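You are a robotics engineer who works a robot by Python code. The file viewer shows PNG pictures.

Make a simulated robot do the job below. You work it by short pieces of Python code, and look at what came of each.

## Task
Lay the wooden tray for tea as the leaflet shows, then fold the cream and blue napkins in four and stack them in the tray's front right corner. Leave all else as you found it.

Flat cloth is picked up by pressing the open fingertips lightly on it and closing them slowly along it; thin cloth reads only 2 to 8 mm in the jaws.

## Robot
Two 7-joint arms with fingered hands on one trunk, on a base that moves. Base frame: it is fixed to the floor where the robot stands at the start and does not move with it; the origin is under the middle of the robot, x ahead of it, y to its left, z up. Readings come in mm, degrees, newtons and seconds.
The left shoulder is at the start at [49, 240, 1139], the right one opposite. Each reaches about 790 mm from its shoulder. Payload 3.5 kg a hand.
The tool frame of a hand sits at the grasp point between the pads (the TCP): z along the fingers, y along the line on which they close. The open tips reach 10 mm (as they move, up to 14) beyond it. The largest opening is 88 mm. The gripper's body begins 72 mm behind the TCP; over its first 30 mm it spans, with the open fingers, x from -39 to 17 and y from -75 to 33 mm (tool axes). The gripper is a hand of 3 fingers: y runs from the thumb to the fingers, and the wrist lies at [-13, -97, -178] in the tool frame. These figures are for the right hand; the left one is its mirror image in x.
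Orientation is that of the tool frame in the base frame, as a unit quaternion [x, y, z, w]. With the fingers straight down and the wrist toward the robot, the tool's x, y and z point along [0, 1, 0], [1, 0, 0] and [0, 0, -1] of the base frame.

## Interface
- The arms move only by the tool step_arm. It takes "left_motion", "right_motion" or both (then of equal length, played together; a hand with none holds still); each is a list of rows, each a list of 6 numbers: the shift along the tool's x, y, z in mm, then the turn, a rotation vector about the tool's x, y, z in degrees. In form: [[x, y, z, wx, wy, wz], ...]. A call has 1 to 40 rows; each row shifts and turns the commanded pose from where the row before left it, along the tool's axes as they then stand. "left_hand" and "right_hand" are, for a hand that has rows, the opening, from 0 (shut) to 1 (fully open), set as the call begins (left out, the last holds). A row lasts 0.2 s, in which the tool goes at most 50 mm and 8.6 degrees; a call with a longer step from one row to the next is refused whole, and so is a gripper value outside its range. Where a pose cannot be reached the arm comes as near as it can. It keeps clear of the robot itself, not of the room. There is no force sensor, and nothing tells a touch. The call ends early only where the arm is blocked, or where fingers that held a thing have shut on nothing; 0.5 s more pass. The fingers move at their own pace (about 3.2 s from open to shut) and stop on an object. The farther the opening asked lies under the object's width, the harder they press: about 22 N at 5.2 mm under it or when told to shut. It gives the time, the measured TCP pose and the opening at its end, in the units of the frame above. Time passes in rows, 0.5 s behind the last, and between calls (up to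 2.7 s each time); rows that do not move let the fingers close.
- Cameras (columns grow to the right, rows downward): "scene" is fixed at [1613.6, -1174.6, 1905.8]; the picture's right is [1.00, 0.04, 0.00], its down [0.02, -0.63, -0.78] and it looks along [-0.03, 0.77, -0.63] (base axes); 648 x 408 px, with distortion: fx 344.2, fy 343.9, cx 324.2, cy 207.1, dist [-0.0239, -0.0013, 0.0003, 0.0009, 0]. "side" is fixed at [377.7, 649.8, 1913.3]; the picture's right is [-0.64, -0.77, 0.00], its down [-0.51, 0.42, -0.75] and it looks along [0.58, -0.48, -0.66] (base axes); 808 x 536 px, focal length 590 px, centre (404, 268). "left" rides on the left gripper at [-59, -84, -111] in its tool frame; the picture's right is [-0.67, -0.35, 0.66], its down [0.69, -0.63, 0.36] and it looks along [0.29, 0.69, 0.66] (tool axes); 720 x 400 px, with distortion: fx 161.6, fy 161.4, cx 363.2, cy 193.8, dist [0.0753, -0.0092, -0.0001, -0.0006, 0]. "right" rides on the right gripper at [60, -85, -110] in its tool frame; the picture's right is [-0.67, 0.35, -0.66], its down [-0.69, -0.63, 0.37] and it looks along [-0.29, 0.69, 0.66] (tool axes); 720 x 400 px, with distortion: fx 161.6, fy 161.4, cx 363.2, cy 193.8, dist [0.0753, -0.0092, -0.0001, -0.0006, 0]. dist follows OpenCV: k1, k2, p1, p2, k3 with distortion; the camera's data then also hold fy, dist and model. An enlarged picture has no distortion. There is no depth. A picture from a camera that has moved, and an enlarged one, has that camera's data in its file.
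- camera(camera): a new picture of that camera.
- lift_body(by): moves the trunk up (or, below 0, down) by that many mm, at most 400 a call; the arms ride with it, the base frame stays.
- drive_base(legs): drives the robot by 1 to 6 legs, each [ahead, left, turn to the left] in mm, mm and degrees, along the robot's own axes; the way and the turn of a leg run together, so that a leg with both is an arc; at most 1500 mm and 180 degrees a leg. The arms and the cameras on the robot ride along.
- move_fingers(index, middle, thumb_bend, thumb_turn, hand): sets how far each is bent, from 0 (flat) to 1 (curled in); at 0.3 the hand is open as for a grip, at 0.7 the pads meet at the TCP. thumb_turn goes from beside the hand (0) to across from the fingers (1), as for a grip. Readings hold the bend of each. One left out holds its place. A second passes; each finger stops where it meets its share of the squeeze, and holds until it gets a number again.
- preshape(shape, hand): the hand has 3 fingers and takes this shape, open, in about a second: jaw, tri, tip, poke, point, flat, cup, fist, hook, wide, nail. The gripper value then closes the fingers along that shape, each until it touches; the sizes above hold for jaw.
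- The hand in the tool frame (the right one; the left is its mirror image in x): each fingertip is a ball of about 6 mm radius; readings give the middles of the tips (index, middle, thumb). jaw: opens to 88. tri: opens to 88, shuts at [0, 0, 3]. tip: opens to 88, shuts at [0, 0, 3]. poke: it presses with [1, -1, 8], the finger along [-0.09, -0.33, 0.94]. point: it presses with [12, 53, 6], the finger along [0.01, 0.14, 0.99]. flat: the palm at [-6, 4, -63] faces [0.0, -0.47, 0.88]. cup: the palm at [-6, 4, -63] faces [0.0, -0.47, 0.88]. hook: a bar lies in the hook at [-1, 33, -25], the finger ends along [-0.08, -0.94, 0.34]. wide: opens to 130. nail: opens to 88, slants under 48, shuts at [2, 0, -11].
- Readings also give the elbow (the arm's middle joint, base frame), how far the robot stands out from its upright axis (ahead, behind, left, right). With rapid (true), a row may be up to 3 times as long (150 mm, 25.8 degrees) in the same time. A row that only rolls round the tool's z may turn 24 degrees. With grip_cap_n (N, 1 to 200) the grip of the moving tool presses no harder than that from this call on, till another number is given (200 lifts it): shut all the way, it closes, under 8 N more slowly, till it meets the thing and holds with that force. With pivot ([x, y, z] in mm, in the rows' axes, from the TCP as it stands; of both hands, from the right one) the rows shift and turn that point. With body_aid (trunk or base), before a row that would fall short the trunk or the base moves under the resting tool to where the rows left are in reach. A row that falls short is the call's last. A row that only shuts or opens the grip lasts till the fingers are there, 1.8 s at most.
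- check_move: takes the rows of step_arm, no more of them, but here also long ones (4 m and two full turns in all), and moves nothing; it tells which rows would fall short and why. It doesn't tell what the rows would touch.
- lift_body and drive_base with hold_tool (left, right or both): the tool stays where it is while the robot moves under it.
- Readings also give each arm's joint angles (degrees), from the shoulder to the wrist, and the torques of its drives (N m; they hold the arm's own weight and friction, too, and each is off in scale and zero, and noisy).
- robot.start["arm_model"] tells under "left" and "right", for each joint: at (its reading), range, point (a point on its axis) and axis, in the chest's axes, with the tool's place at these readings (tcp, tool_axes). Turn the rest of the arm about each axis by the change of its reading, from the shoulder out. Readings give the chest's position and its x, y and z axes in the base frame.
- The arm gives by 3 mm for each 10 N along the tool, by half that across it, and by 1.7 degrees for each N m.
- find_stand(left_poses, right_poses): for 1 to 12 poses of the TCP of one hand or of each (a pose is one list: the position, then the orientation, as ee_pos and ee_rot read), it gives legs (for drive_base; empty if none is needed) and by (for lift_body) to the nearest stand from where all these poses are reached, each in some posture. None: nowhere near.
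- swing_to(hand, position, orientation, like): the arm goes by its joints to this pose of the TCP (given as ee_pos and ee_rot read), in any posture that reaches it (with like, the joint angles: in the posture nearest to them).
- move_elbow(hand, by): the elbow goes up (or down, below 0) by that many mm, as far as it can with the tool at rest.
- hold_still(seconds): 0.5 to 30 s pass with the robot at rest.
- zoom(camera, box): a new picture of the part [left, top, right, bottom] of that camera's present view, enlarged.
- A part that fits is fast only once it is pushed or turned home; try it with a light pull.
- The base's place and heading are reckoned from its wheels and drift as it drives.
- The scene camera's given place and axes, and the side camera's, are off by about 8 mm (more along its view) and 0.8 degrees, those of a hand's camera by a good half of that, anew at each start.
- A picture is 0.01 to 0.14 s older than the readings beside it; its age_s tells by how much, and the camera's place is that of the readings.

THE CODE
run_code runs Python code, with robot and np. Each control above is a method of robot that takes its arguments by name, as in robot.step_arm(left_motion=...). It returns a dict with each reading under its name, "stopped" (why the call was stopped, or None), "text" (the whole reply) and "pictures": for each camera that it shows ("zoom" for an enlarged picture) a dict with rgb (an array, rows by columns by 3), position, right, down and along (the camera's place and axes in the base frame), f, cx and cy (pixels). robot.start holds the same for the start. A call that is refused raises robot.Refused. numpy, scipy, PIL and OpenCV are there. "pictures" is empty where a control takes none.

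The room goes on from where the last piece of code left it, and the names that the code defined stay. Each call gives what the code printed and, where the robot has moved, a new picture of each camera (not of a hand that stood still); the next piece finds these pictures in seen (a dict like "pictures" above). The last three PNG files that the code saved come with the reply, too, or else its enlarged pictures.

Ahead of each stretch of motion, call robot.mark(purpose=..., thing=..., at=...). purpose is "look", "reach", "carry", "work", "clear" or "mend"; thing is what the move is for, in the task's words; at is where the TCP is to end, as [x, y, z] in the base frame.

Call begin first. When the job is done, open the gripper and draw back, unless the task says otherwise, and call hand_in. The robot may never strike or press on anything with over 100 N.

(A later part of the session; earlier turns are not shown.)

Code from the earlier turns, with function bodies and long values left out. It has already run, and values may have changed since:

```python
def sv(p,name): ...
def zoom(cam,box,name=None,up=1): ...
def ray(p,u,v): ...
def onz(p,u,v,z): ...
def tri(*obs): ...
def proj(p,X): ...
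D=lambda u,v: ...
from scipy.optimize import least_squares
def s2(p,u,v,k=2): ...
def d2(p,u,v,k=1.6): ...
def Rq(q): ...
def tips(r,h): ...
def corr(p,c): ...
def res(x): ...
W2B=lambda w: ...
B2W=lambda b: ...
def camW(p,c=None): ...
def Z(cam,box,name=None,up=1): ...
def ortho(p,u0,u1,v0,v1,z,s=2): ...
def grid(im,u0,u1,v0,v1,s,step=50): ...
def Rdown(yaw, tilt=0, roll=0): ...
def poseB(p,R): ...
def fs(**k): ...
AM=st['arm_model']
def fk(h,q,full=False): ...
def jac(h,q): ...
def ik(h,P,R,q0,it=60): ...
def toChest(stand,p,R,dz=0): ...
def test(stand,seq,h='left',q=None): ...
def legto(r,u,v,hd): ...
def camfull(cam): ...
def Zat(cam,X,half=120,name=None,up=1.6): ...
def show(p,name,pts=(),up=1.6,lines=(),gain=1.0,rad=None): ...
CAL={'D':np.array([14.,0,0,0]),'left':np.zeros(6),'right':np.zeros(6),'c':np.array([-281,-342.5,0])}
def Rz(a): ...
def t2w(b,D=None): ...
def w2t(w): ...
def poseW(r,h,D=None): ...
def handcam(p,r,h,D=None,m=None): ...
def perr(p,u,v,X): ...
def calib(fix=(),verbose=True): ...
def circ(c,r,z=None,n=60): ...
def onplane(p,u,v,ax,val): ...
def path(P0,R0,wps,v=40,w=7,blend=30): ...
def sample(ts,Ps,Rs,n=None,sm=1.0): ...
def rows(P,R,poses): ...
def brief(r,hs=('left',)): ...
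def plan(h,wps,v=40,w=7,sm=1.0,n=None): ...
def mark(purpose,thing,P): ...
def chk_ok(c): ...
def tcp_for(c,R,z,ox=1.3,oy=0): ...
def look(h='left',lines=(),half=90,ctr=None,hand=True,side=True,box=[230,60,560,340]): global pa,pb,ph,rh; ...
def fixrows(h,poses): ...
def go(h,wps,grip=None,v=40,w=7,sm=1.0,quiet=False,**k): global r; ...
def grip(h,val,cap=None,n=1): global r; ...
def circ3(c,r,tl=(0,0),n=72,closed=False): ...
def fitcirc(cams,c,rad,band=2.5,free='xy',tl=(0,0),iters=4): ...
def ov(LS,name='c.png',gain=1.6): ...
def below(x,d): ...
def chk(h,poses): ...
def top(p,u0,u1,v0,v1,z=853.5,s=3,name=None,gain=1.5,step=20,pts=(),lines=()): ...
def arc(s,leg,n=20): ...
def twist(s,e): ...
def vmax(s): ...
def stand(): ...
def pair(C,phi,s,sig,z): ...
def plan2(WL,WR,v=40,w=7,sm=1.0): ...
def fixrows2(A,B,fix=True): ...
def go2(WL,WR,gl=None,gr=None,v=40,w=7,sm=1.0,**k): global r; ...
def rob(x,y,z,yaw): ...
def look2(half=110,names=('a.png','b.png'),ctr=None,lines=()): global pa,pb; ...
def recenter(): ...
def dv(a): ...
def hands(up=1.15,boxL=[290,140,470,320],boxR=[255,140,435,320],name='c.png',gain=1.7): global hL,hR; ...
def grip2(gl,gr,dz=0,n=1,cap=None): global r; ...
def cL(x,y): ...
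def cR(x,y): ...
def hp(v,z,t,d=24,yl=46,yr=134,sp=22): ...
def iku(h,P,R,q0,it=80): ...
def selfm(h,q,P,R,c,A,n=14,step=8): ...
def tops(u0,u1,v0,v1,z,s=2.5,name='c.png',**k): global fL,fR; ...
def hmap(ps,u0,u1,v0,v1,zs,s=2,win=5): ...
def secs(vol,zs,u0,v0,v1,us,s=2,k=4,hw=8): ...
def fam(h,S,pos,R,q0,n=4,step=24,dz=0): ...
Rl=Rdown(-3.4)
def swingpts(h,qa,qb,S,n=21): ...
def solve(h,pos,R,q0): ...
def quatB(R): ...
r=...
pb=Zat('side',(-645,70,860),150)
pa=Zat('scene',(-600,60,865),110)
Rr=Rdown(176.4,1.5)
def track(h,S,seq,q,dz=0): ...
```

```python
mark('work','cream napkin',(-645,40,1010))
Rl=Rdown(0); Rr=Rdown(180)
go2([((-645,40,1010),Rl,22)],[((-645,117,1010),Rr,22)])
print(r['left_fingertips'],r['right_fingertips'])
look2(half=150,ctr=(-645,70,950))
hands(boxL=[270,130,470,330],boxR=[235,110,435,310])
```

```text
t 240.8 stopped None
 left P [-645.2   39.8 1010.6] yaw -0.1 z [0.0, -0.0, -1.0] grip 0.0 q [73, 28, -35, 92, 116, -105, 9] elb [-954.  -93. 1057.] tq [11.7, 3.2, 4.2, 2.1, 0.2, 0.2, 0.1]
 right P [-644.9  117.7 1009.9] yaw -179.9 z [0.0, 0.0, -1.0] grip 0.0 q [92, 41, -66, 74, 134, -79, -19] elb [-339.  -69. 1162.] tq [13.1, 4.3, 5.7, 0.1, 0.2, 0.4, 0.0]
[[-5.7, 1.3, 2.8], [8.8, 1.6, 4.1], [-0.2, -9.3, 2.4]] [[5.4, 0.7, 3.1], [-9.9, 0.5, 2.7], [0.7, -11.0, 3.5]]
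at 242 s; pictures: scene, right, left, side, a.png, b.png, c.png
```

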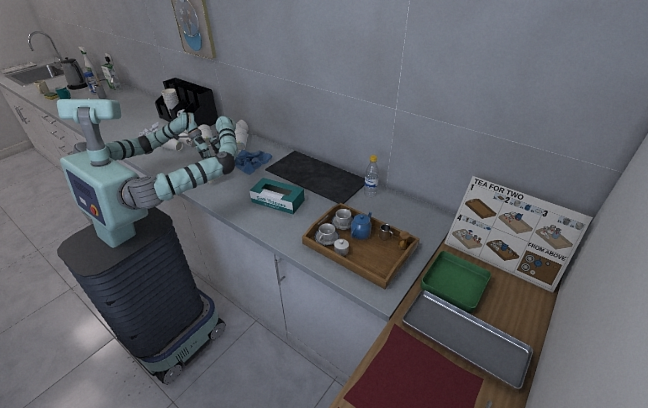

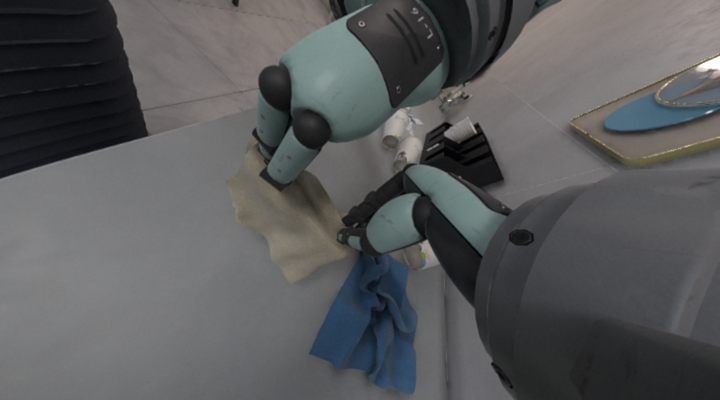

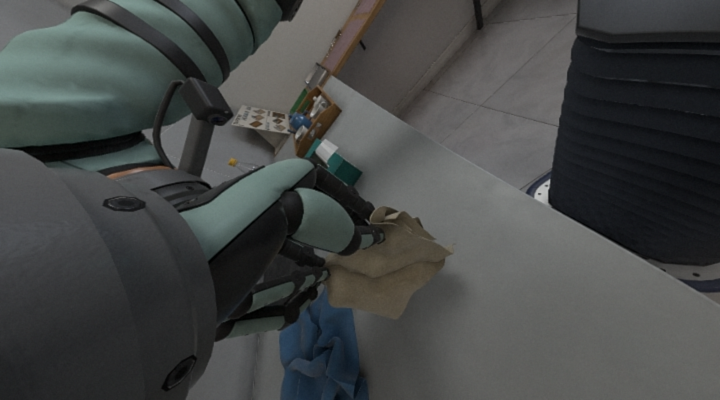

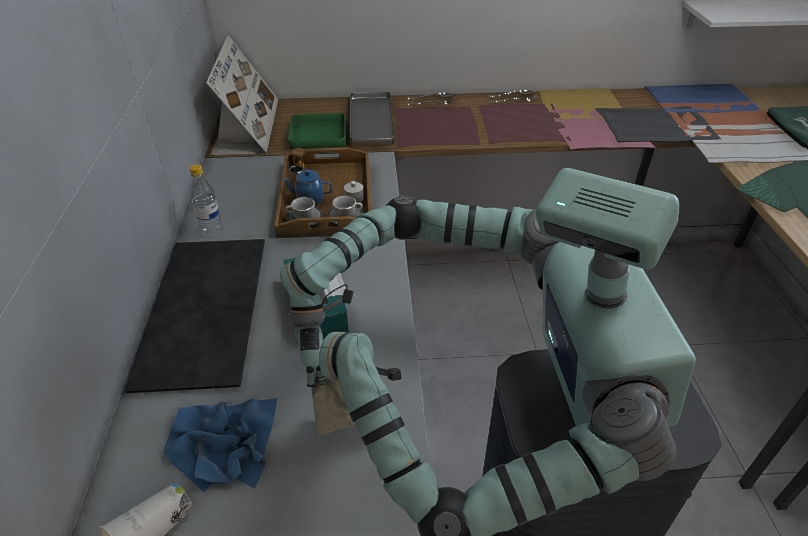

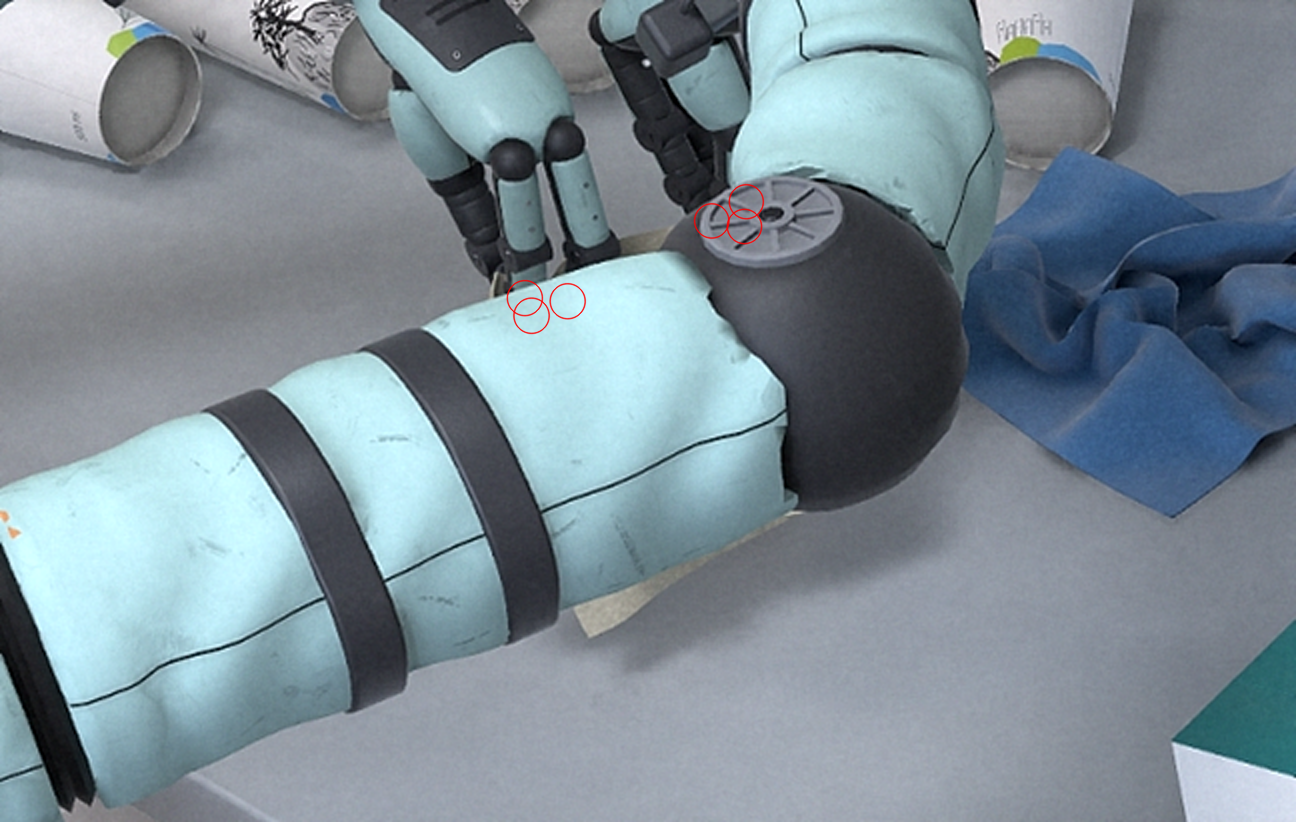

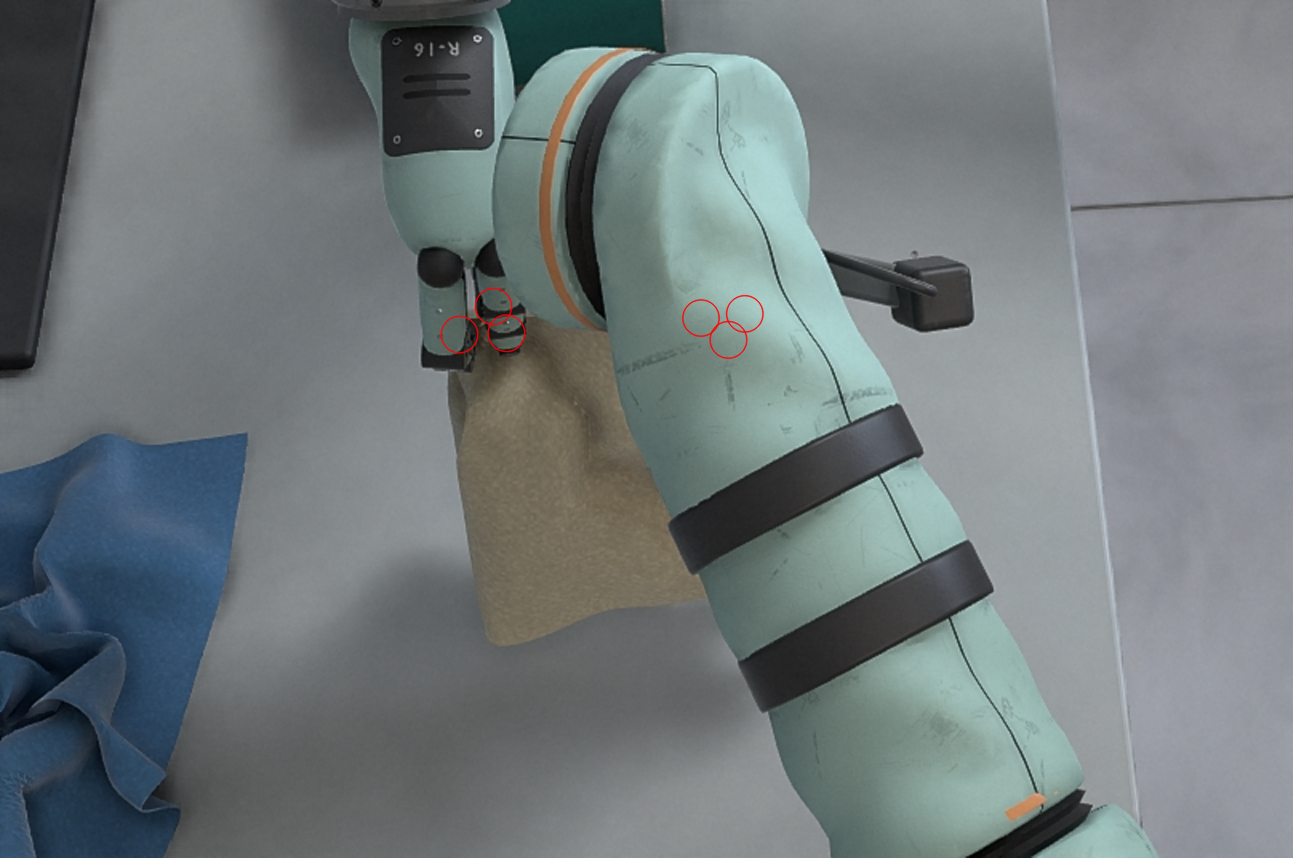

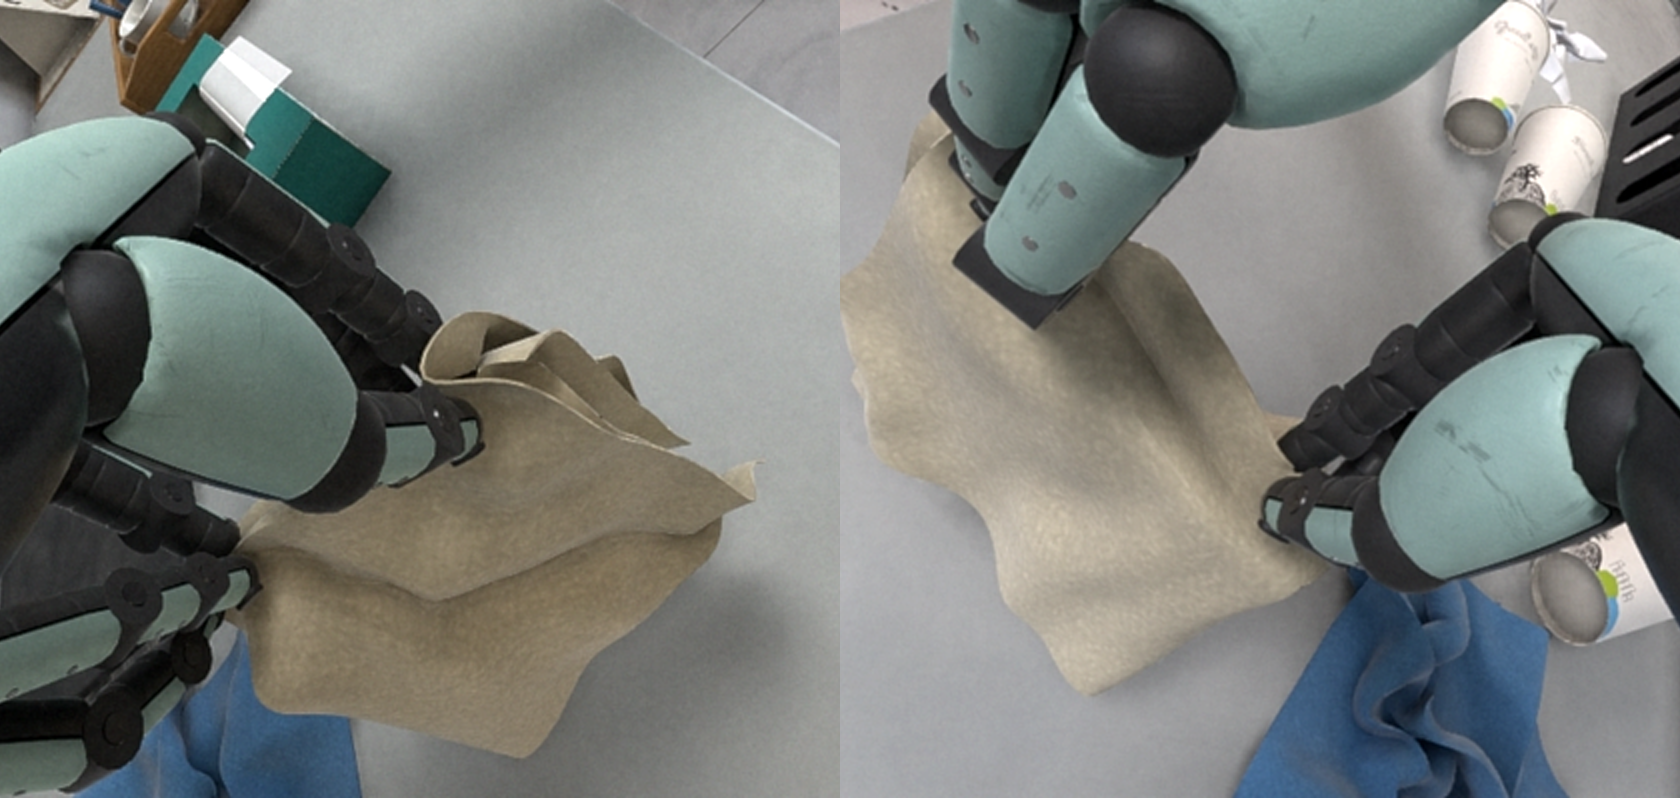

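```python
print('left half back',tri(cL(525,757),d2(pb,497,645)))
print('front (inner?)',tri(cL(690,444),s2(pa,590,637)), tri(cR(852,378),s2(pa,590,637)))
def atz(o,z): return onz(o[0],o[1],o[2],z).round()
for z in (885,895,905): print(z,'R back',atz(cR(1092,693),z),'L front',atz(cL(764,461),z),'R front',atz(cR(875,455),z))
```

```text
left half back (array([-691.9,  123.4,  897.3]), [0.6, 0.6])
front (inner?) (array([-642.2,   23.4,  880.9]), [0.5, 0.5]) (array([-641.8,   22.1,  881.5]), [0.5, 0.5])
885 R back [-610.  142.  885.] L front [-661.    9.  885.] R front [-628.   44.  885.]
895 R back [-608.  139.  895.] L front [-663.    8.  895.] R front [-625.   44.  895.]
905 R back [-606.  135.  905.] L front [-666.    7.  905.] R front [-622.   45.  905.]
at 242 s; pictures: none, as the robot has not moved
```

```python
for S2 in [(228,-441,90),(228,-430,86)]:
    dz=100; print(S2,twist(stand(),S2),vmax(S2))
    track('left',S2,[((228,40,1110),Rdown(0)),((455,47,1040),Rdown(0)),((430,47,1000),Rdown(0)),((263,47,885),Rdown(0))],r['left_joint angles'],dz)
    track('right',S2,[((228,117,1110),Rdown(180)),((455,124,1040),Rdown(180)),((430,124,1000),Rdown(180)),((263,124,885),Rdown(180))],r['right_joint angles'],dz)
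```

```text
(228, -441, 90) [-13.072873564838849, -878.6683229479796, -1.7706171597443046] -191.0
  left (228, 40, 1110) [  72.   30.  -35.   94.  117. -105.   10.] elb [ -82.  -84. 1152.] margin 47.0 0
  left (455, 47, 1040) [ 86.  -7. -40.  48.  92. -85.  -7.] elb [ 126. -103. 1171.] margin 16.0 0
  left (430, 47, 1000) [ 78.  -4. -42.  54.  90. -83.  -8.] elb [ 100. -103. 1137.] margin 19.0 0
  left (263, 47, 885) [ 53.  17. -42.  77.  90. -83. -19.] elb [ -41. -139. 1043.] margin 40.0 0
  right (228, 117, 1110) [ 93.  38. -66.  72. 135. -79. -19.] elb [ 532.  -67. 1258.] margin 29.0 0
  right (455, 124, 1040) [ 74.  60. -60.  72. 145. -88. -42.] elb [ 655. -132. 1221.] margin 19.0 0
  right (430, 124, 1000) [ 72.  56. -60.  72. 140. -83. -44.] elb [ 643. -125. 1199.] margin 24.0 0
  right (263, 124, 885) [ 71.  30. -67.  58. 122. -66. -44.] elb [ 524.  -89. 1132.] margin 42.0 0
(228, -430, 86) [28.60948077018549, -878.7116931120504, -5.770617159744305] -171.5406458483077
  left (228, 40, 1110) [  68.   36.  -33.  102.  117. -104.   15.] elb [ -92.  -62. 1147.] margin 42.0 0
  left (455, 47, 1040) [ 80.  -1. -41.  60.  91. -87.   2.] elb [ 113.  -73. 1150.] margin 22.0 0
  left (430, 47, 1000) [ 73.   2. -43.  66.  88. -86.  -0.] elb [  87.  -77. 1118.] margin 25.0 0
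  left (263, 47, 885) [ 49.  22. -41.  86.  89. -83. -14.] elb [ -54. -123. 1034.] margin 45.0 0
  right (228, 117, 1110) [ 94.  33. -66.  69. 135. -80. -20.] elb [ 529.  -71. 1258.] margin 29.0 0
  right (455, 124, 1040) [ 77.  55. -60.  71. 144. -89. -42.] elb [ 654. -132. 1218.] margin 20.0 0
  right (430, 124, 1000) [ 74.  51. -61.  71. 139. -84. -43.] elb [ 641. -126. 1196.] margin 25.0 0
  right (263, 124, 885) [ 73.  24. -67.  55. 122. -67. -45.] elb [ 519.  -93. 1131.] margin 42.0 0
at 242 s; pictures: none, as the robot has not moved
```

```python
mark('carry','cream napkin',(255,50,1110))
r=robot.lift_body(by=100); brief(r,('left','right'))
leg=twist(stand(),(222,-432,87)); print(leg)
r=robot.drive_base(legs=[leg]); print(r['stopped'],stand()); recenter(); brief(r,('left','right'))
look2(half=220,ctr=(260,90,990))
hands(boxL=[230,60,530,360],boxR=[190,60,490,360])
```

```text
t 243.4 stopped None
 left P [-645.7   40.7 1108.9] yaw -0.1 z [-0.0, 0.0, -1.0] grip 0.0 q [76, 32, -49, 83, 121, -90, -4] elb [-965. -114. 1210.] tq [13.0, 3.4, 5.2, 1.4, 0.2, 0.1, 0.0]
 right P [-645.2  118.1 1108.8] yaw -179.8 z [0.0, 0.0, -1.0] grip 0.0 q [79, 29, -47, 61, 125, -95, -17] elb [-377.  -94. 1222.] tq [13.9, 4.0, 4.8, 2.2, 0.4, 0.3, -0.0]
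[18.87263033026797, -872.8303668449976, -4.770617159744305]
None (np.float64(207.2063867470674), np.float64(-429.8728046067894), np.float64(87.8706171597443))
t 248.6 stopped None
 left P [ 241.4   53.6 1110.2] yaw -3.4 z [-0.0, 0.0, -1.0] grip 0.0 q [76, 32, -49, 84, 121, -90, -4] elb [ -87.  -82. 1211.] tq [12.6, 3.5, 4.9, 1.5, 0.2, 0.2, 0.1]
 right P [ 246.1  130.8 1109.8] yaw 176.9 z [0.0, 0.0, -1.0] grip 0.0 q [80, 29, -47, 62, 125, -95, -17] elb [ 501.  -97. 1223.] tq [13.9, 4.2, 4.9, 2.4, 0.3, 0.3, 0.0]
at 249 s; pictures: scene, right, left, side, a.png, b.png, c.png
```

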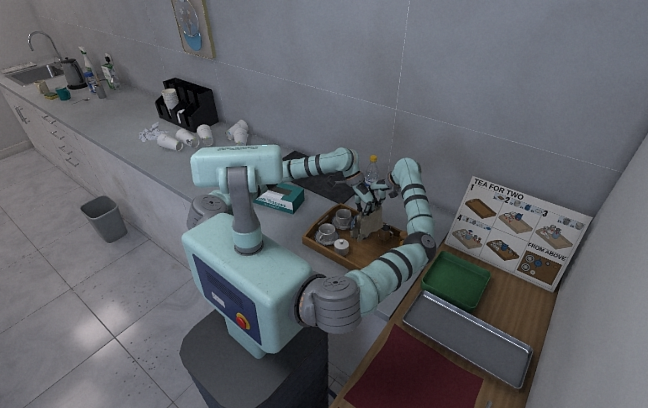

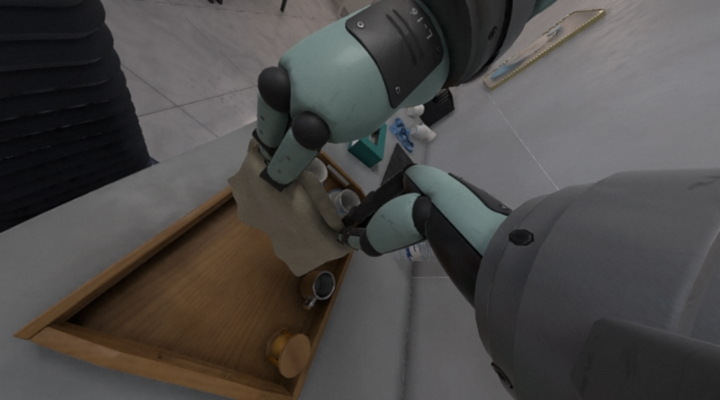

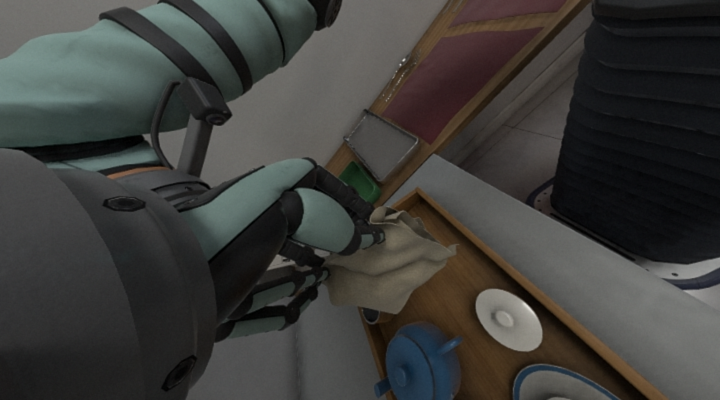

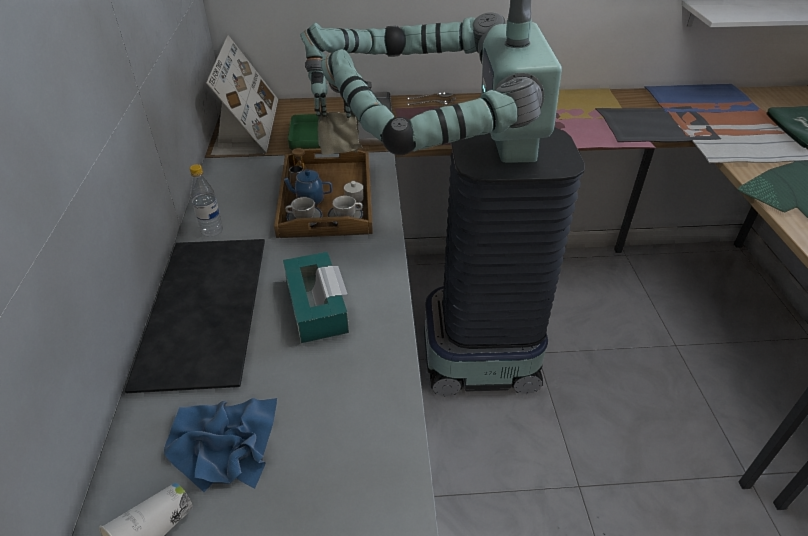

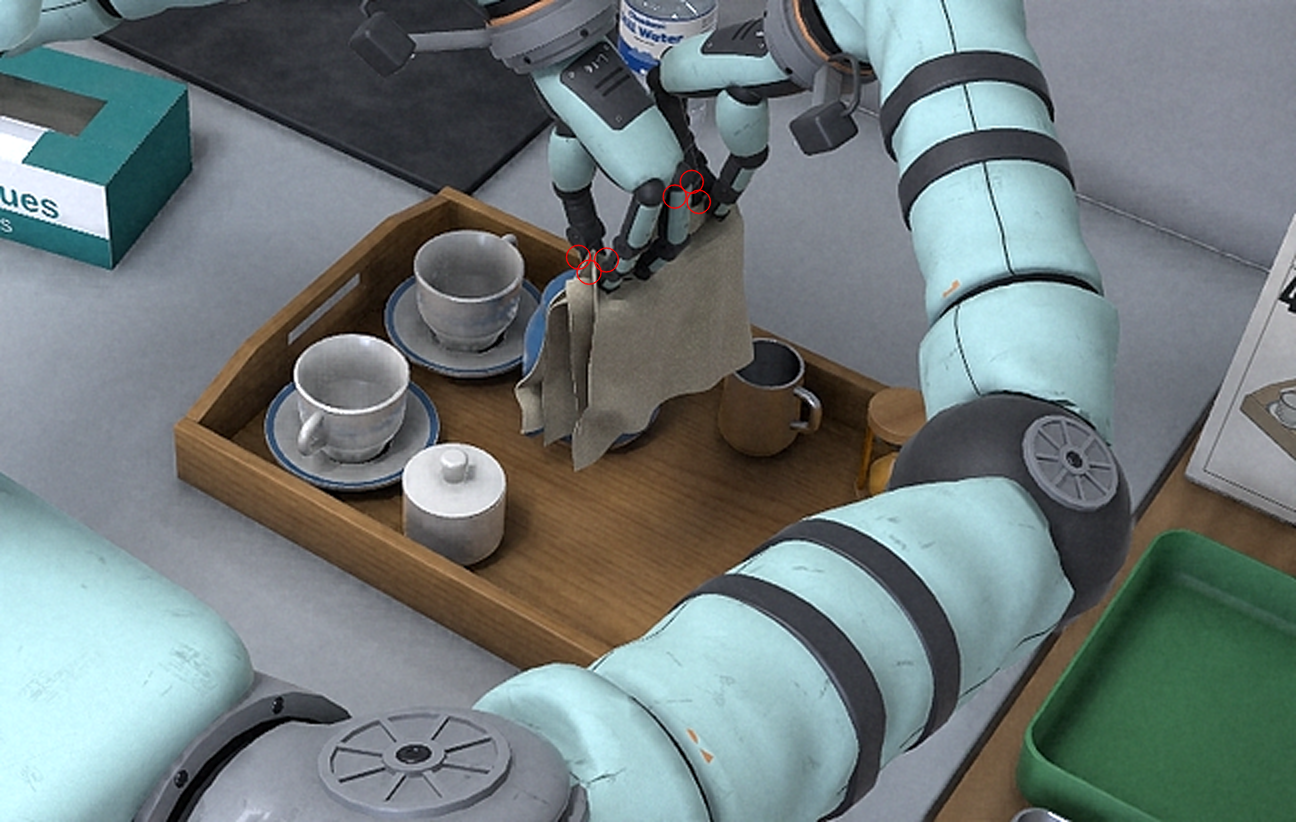

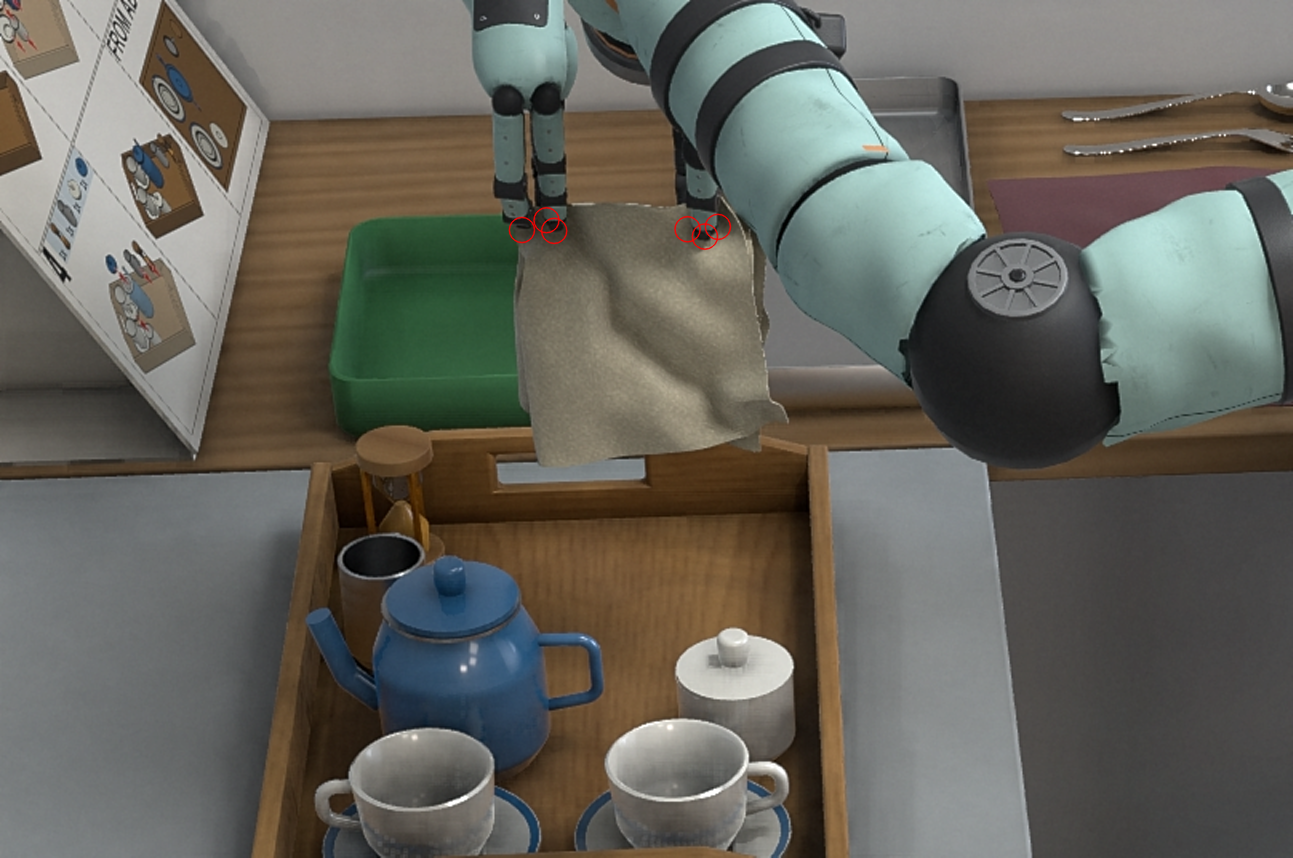

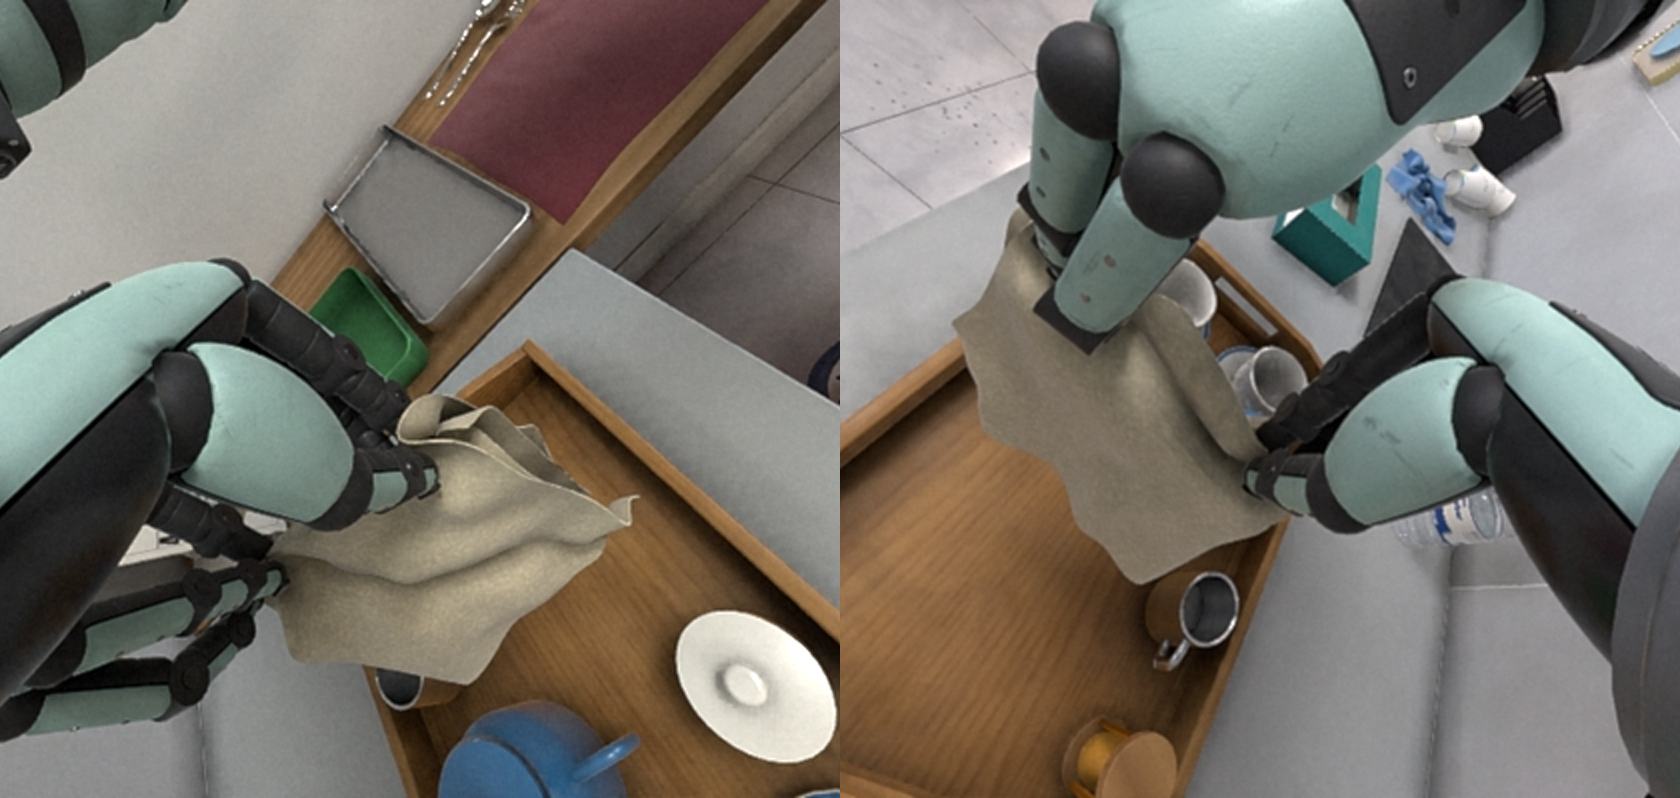

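```python
TR=[np.array([[0,0,897],[398,0,897],[398,66,914],[398,212,914],[398,278,897],[0,278,897],[0,212,914],[0,66,914],[0,0,897]],float),np.array([[10,10,862.5],[388,10,862.5],[388,268,862.5],[10,268,862.5],[10,10,862.5]])]
zA=zoom('right',[0,200,360,400]); zB=zoom('left',[380,170,720,400])
show(handcam(zA,r,'right'),'a.png',up=2,lines=TR,gain=1.7); show(handcam(zB,r,'left'),'b.png',up=2,lines=TR,gain=1.7)
pa=Zat('scene',(250,90,1110),70); show(pa,'c.png',np.r_[t2w(tips(r,'left')),t2w(tips(r,'right'))],2,(),1.6,6)
```

```text
at 249 s; pictures: a.png, b.png, c.png
```

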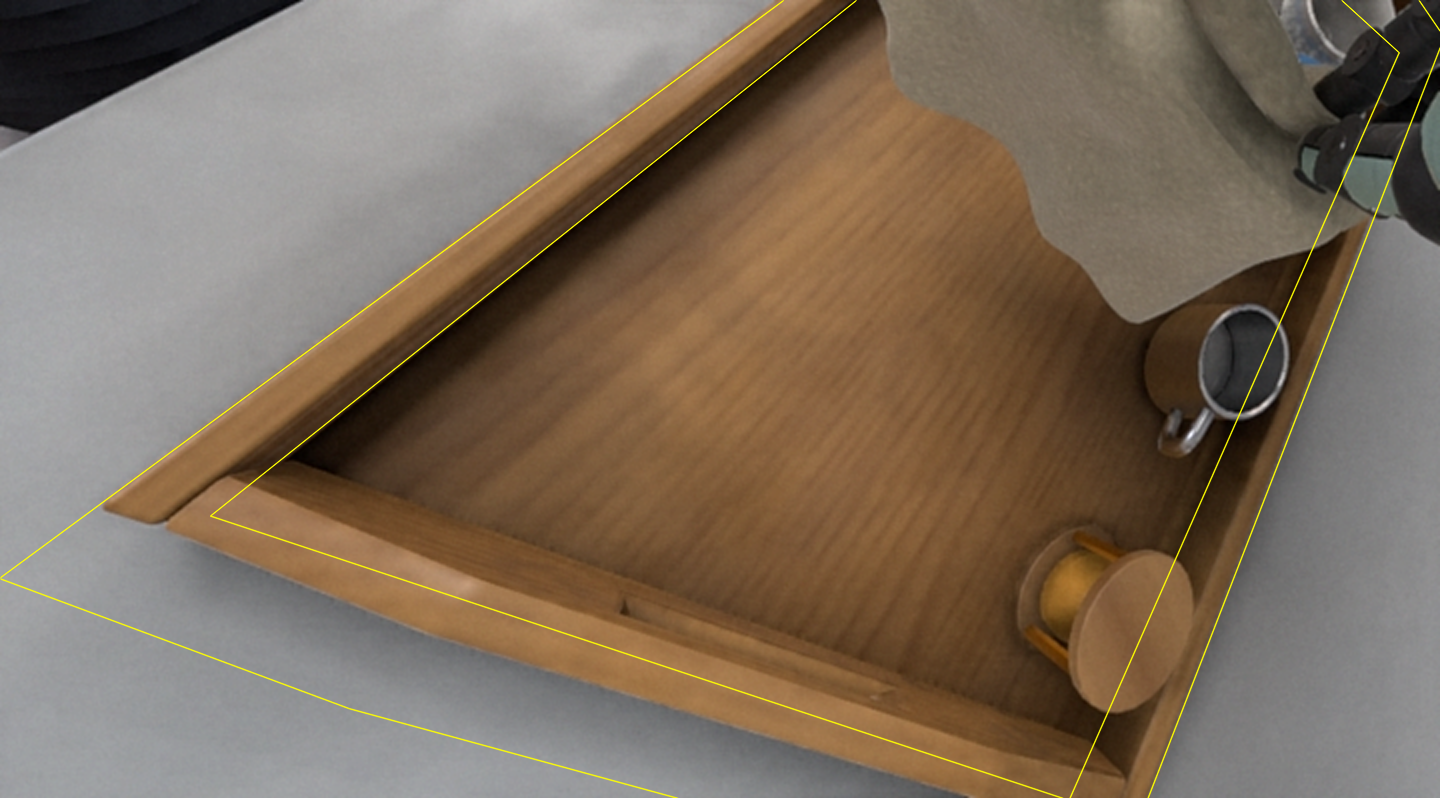

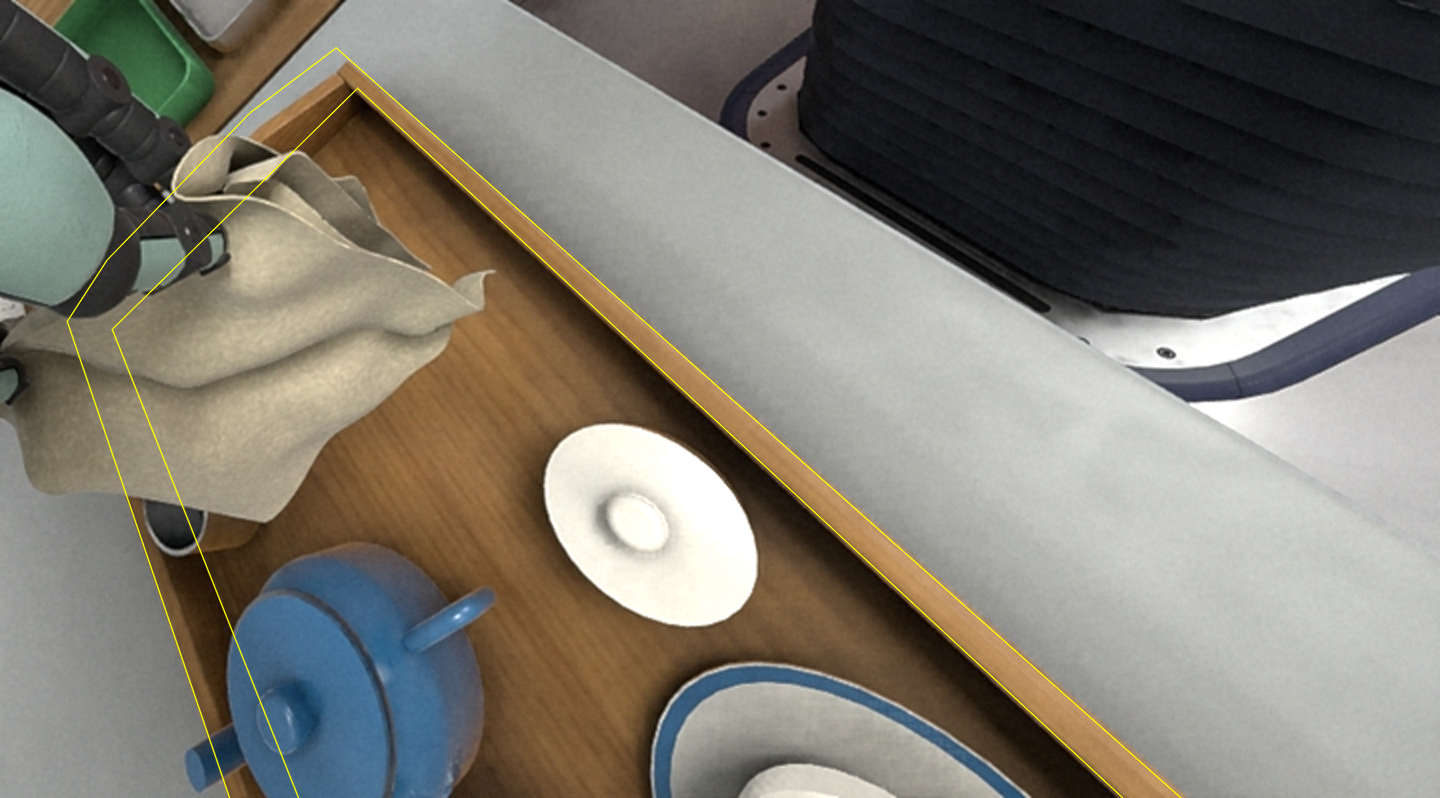

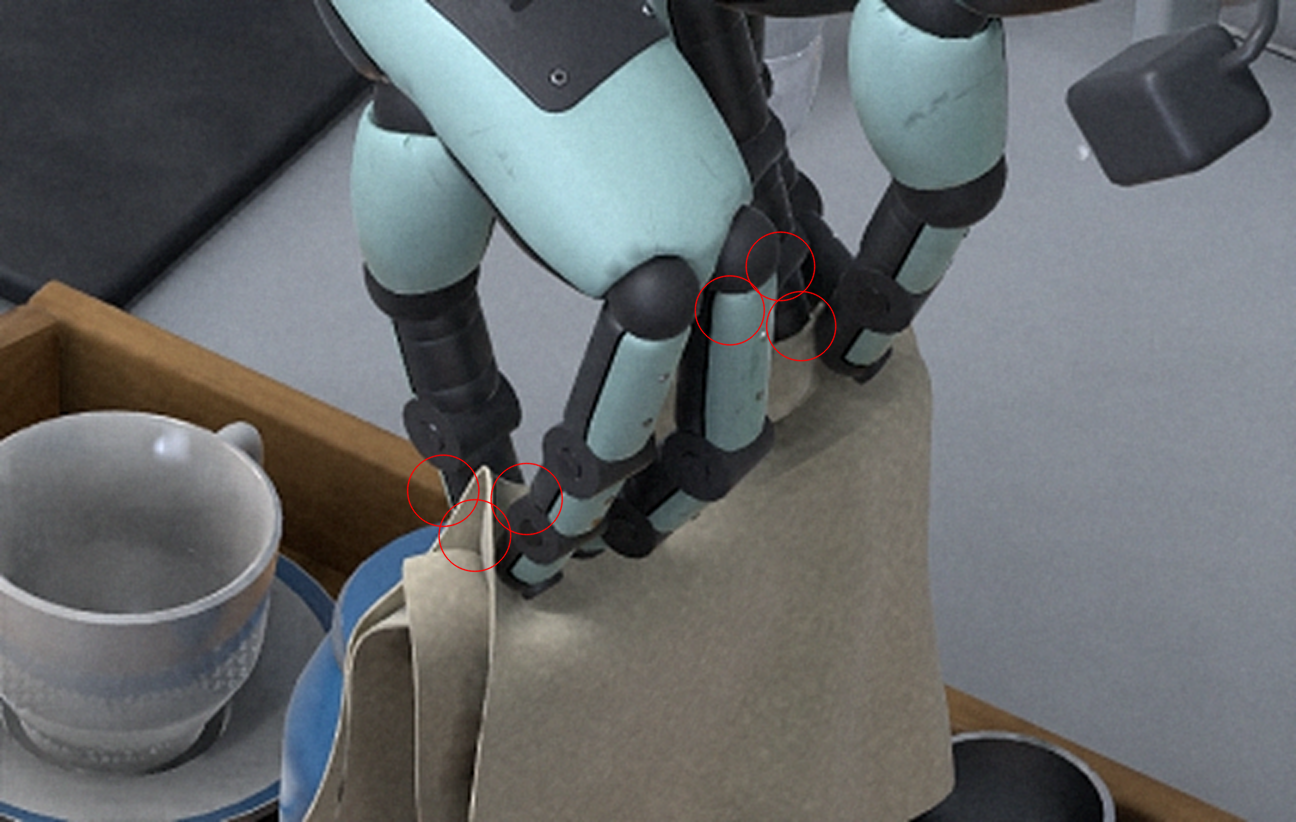

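```python
def calD(H=(),F=()):
    def res(D,pr=False):
        o=[(D[2]-1.2)/1.,D[3]/2.]
        for h,p,x,y,X,s in H:
            e=perr(handcam(p,r,h,D),x,y,np.array(X,float)); o+=list(e/s)
            if pr: print('H',X,e.round(1))
        for p,x,y,B,s in F:
            e=perr(p,x,y,t2w(B,D)); o+=list(e/s)
            if pr: print('F',e.round(1))
        return np.array(o)
    so=least_squares(res,CAL['D']); res(so.x,True); CAL['D']=so.x; print('D',so.x.round(2),stand())
calD([('right',zA,52,253.5,(398,0,897),.7),('right',zA,565.5,315,(350,228,934),1.5),('left',zB,173,31,(398,0,897),1),('left',zB,318.5,260.5,(164,52,925),2)],
     [(pa,263.5,282.5,tips(r,'left')[0],1),(pa,426,175,tips(r,'right')[2],1)])
brief(r,('left','right'))
hL=handcam(zoom('left',[230,60,530,360]),r,'left'); hR=handcam(zoom('right',[190,60,490,360]),r,'right')
pa=Zat('scene',(250,90,1045),95); pb=Zat('side',(250,90,1045),95)
T=np.r_[t2w(tips(r,'left')),t2w(tips(r,'right'))]
show(pa,'a.png',T,2,(),1.6,6); show(pb,'b.png',T,1.6,(),1.6,6)
show(handcam(zA,r,'right'),'c.png',up=2,lines=TR,gain=1.7);
```

```text
H (398, 0, 897) [0.4 0.2 0. ]
H (350, 228, 934) [0.6 3.2 1.7]
H (398, 0, 897) [ 0.3 -1.5  0.2]
H (164, 52, 925) [0.7 2.7 0.4]
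F [0.6 0.6 0.3]
F [ 0.9  0.4 -0.1]
D [23.5 -7.8  2.2 -0.5] (np.float64(220.1189928160462), np.float64(-431.17966231712916), np.float64(87.97121275604303))
t 248.6 stopped None
 left P [ 253.4   52.4 1111.2] yaw -3.3 z [-0.0, 0.0, -1.0] grip 0.0 q [76, 32, -49, 84, 121, -90, -4] elb [ -75.  -84. 1212.] tq [12.6, 3.5, 4.9, 1.5, 0.2, 0.2, 0.1]
 right P [ 258.   129.6 1110.8] yaw 177.0 z [0.0, 0.0, -1.0] grip 0.0 q [80, 29, -47, 62, 125, -95, -17] elb [ 514.  -97. 1224.] tq [13.9, 4.2, 4.9, 2.4, 0.3, 0.3, 0.0]
at 249 s; pictures: a.png, b.png, c.png
```

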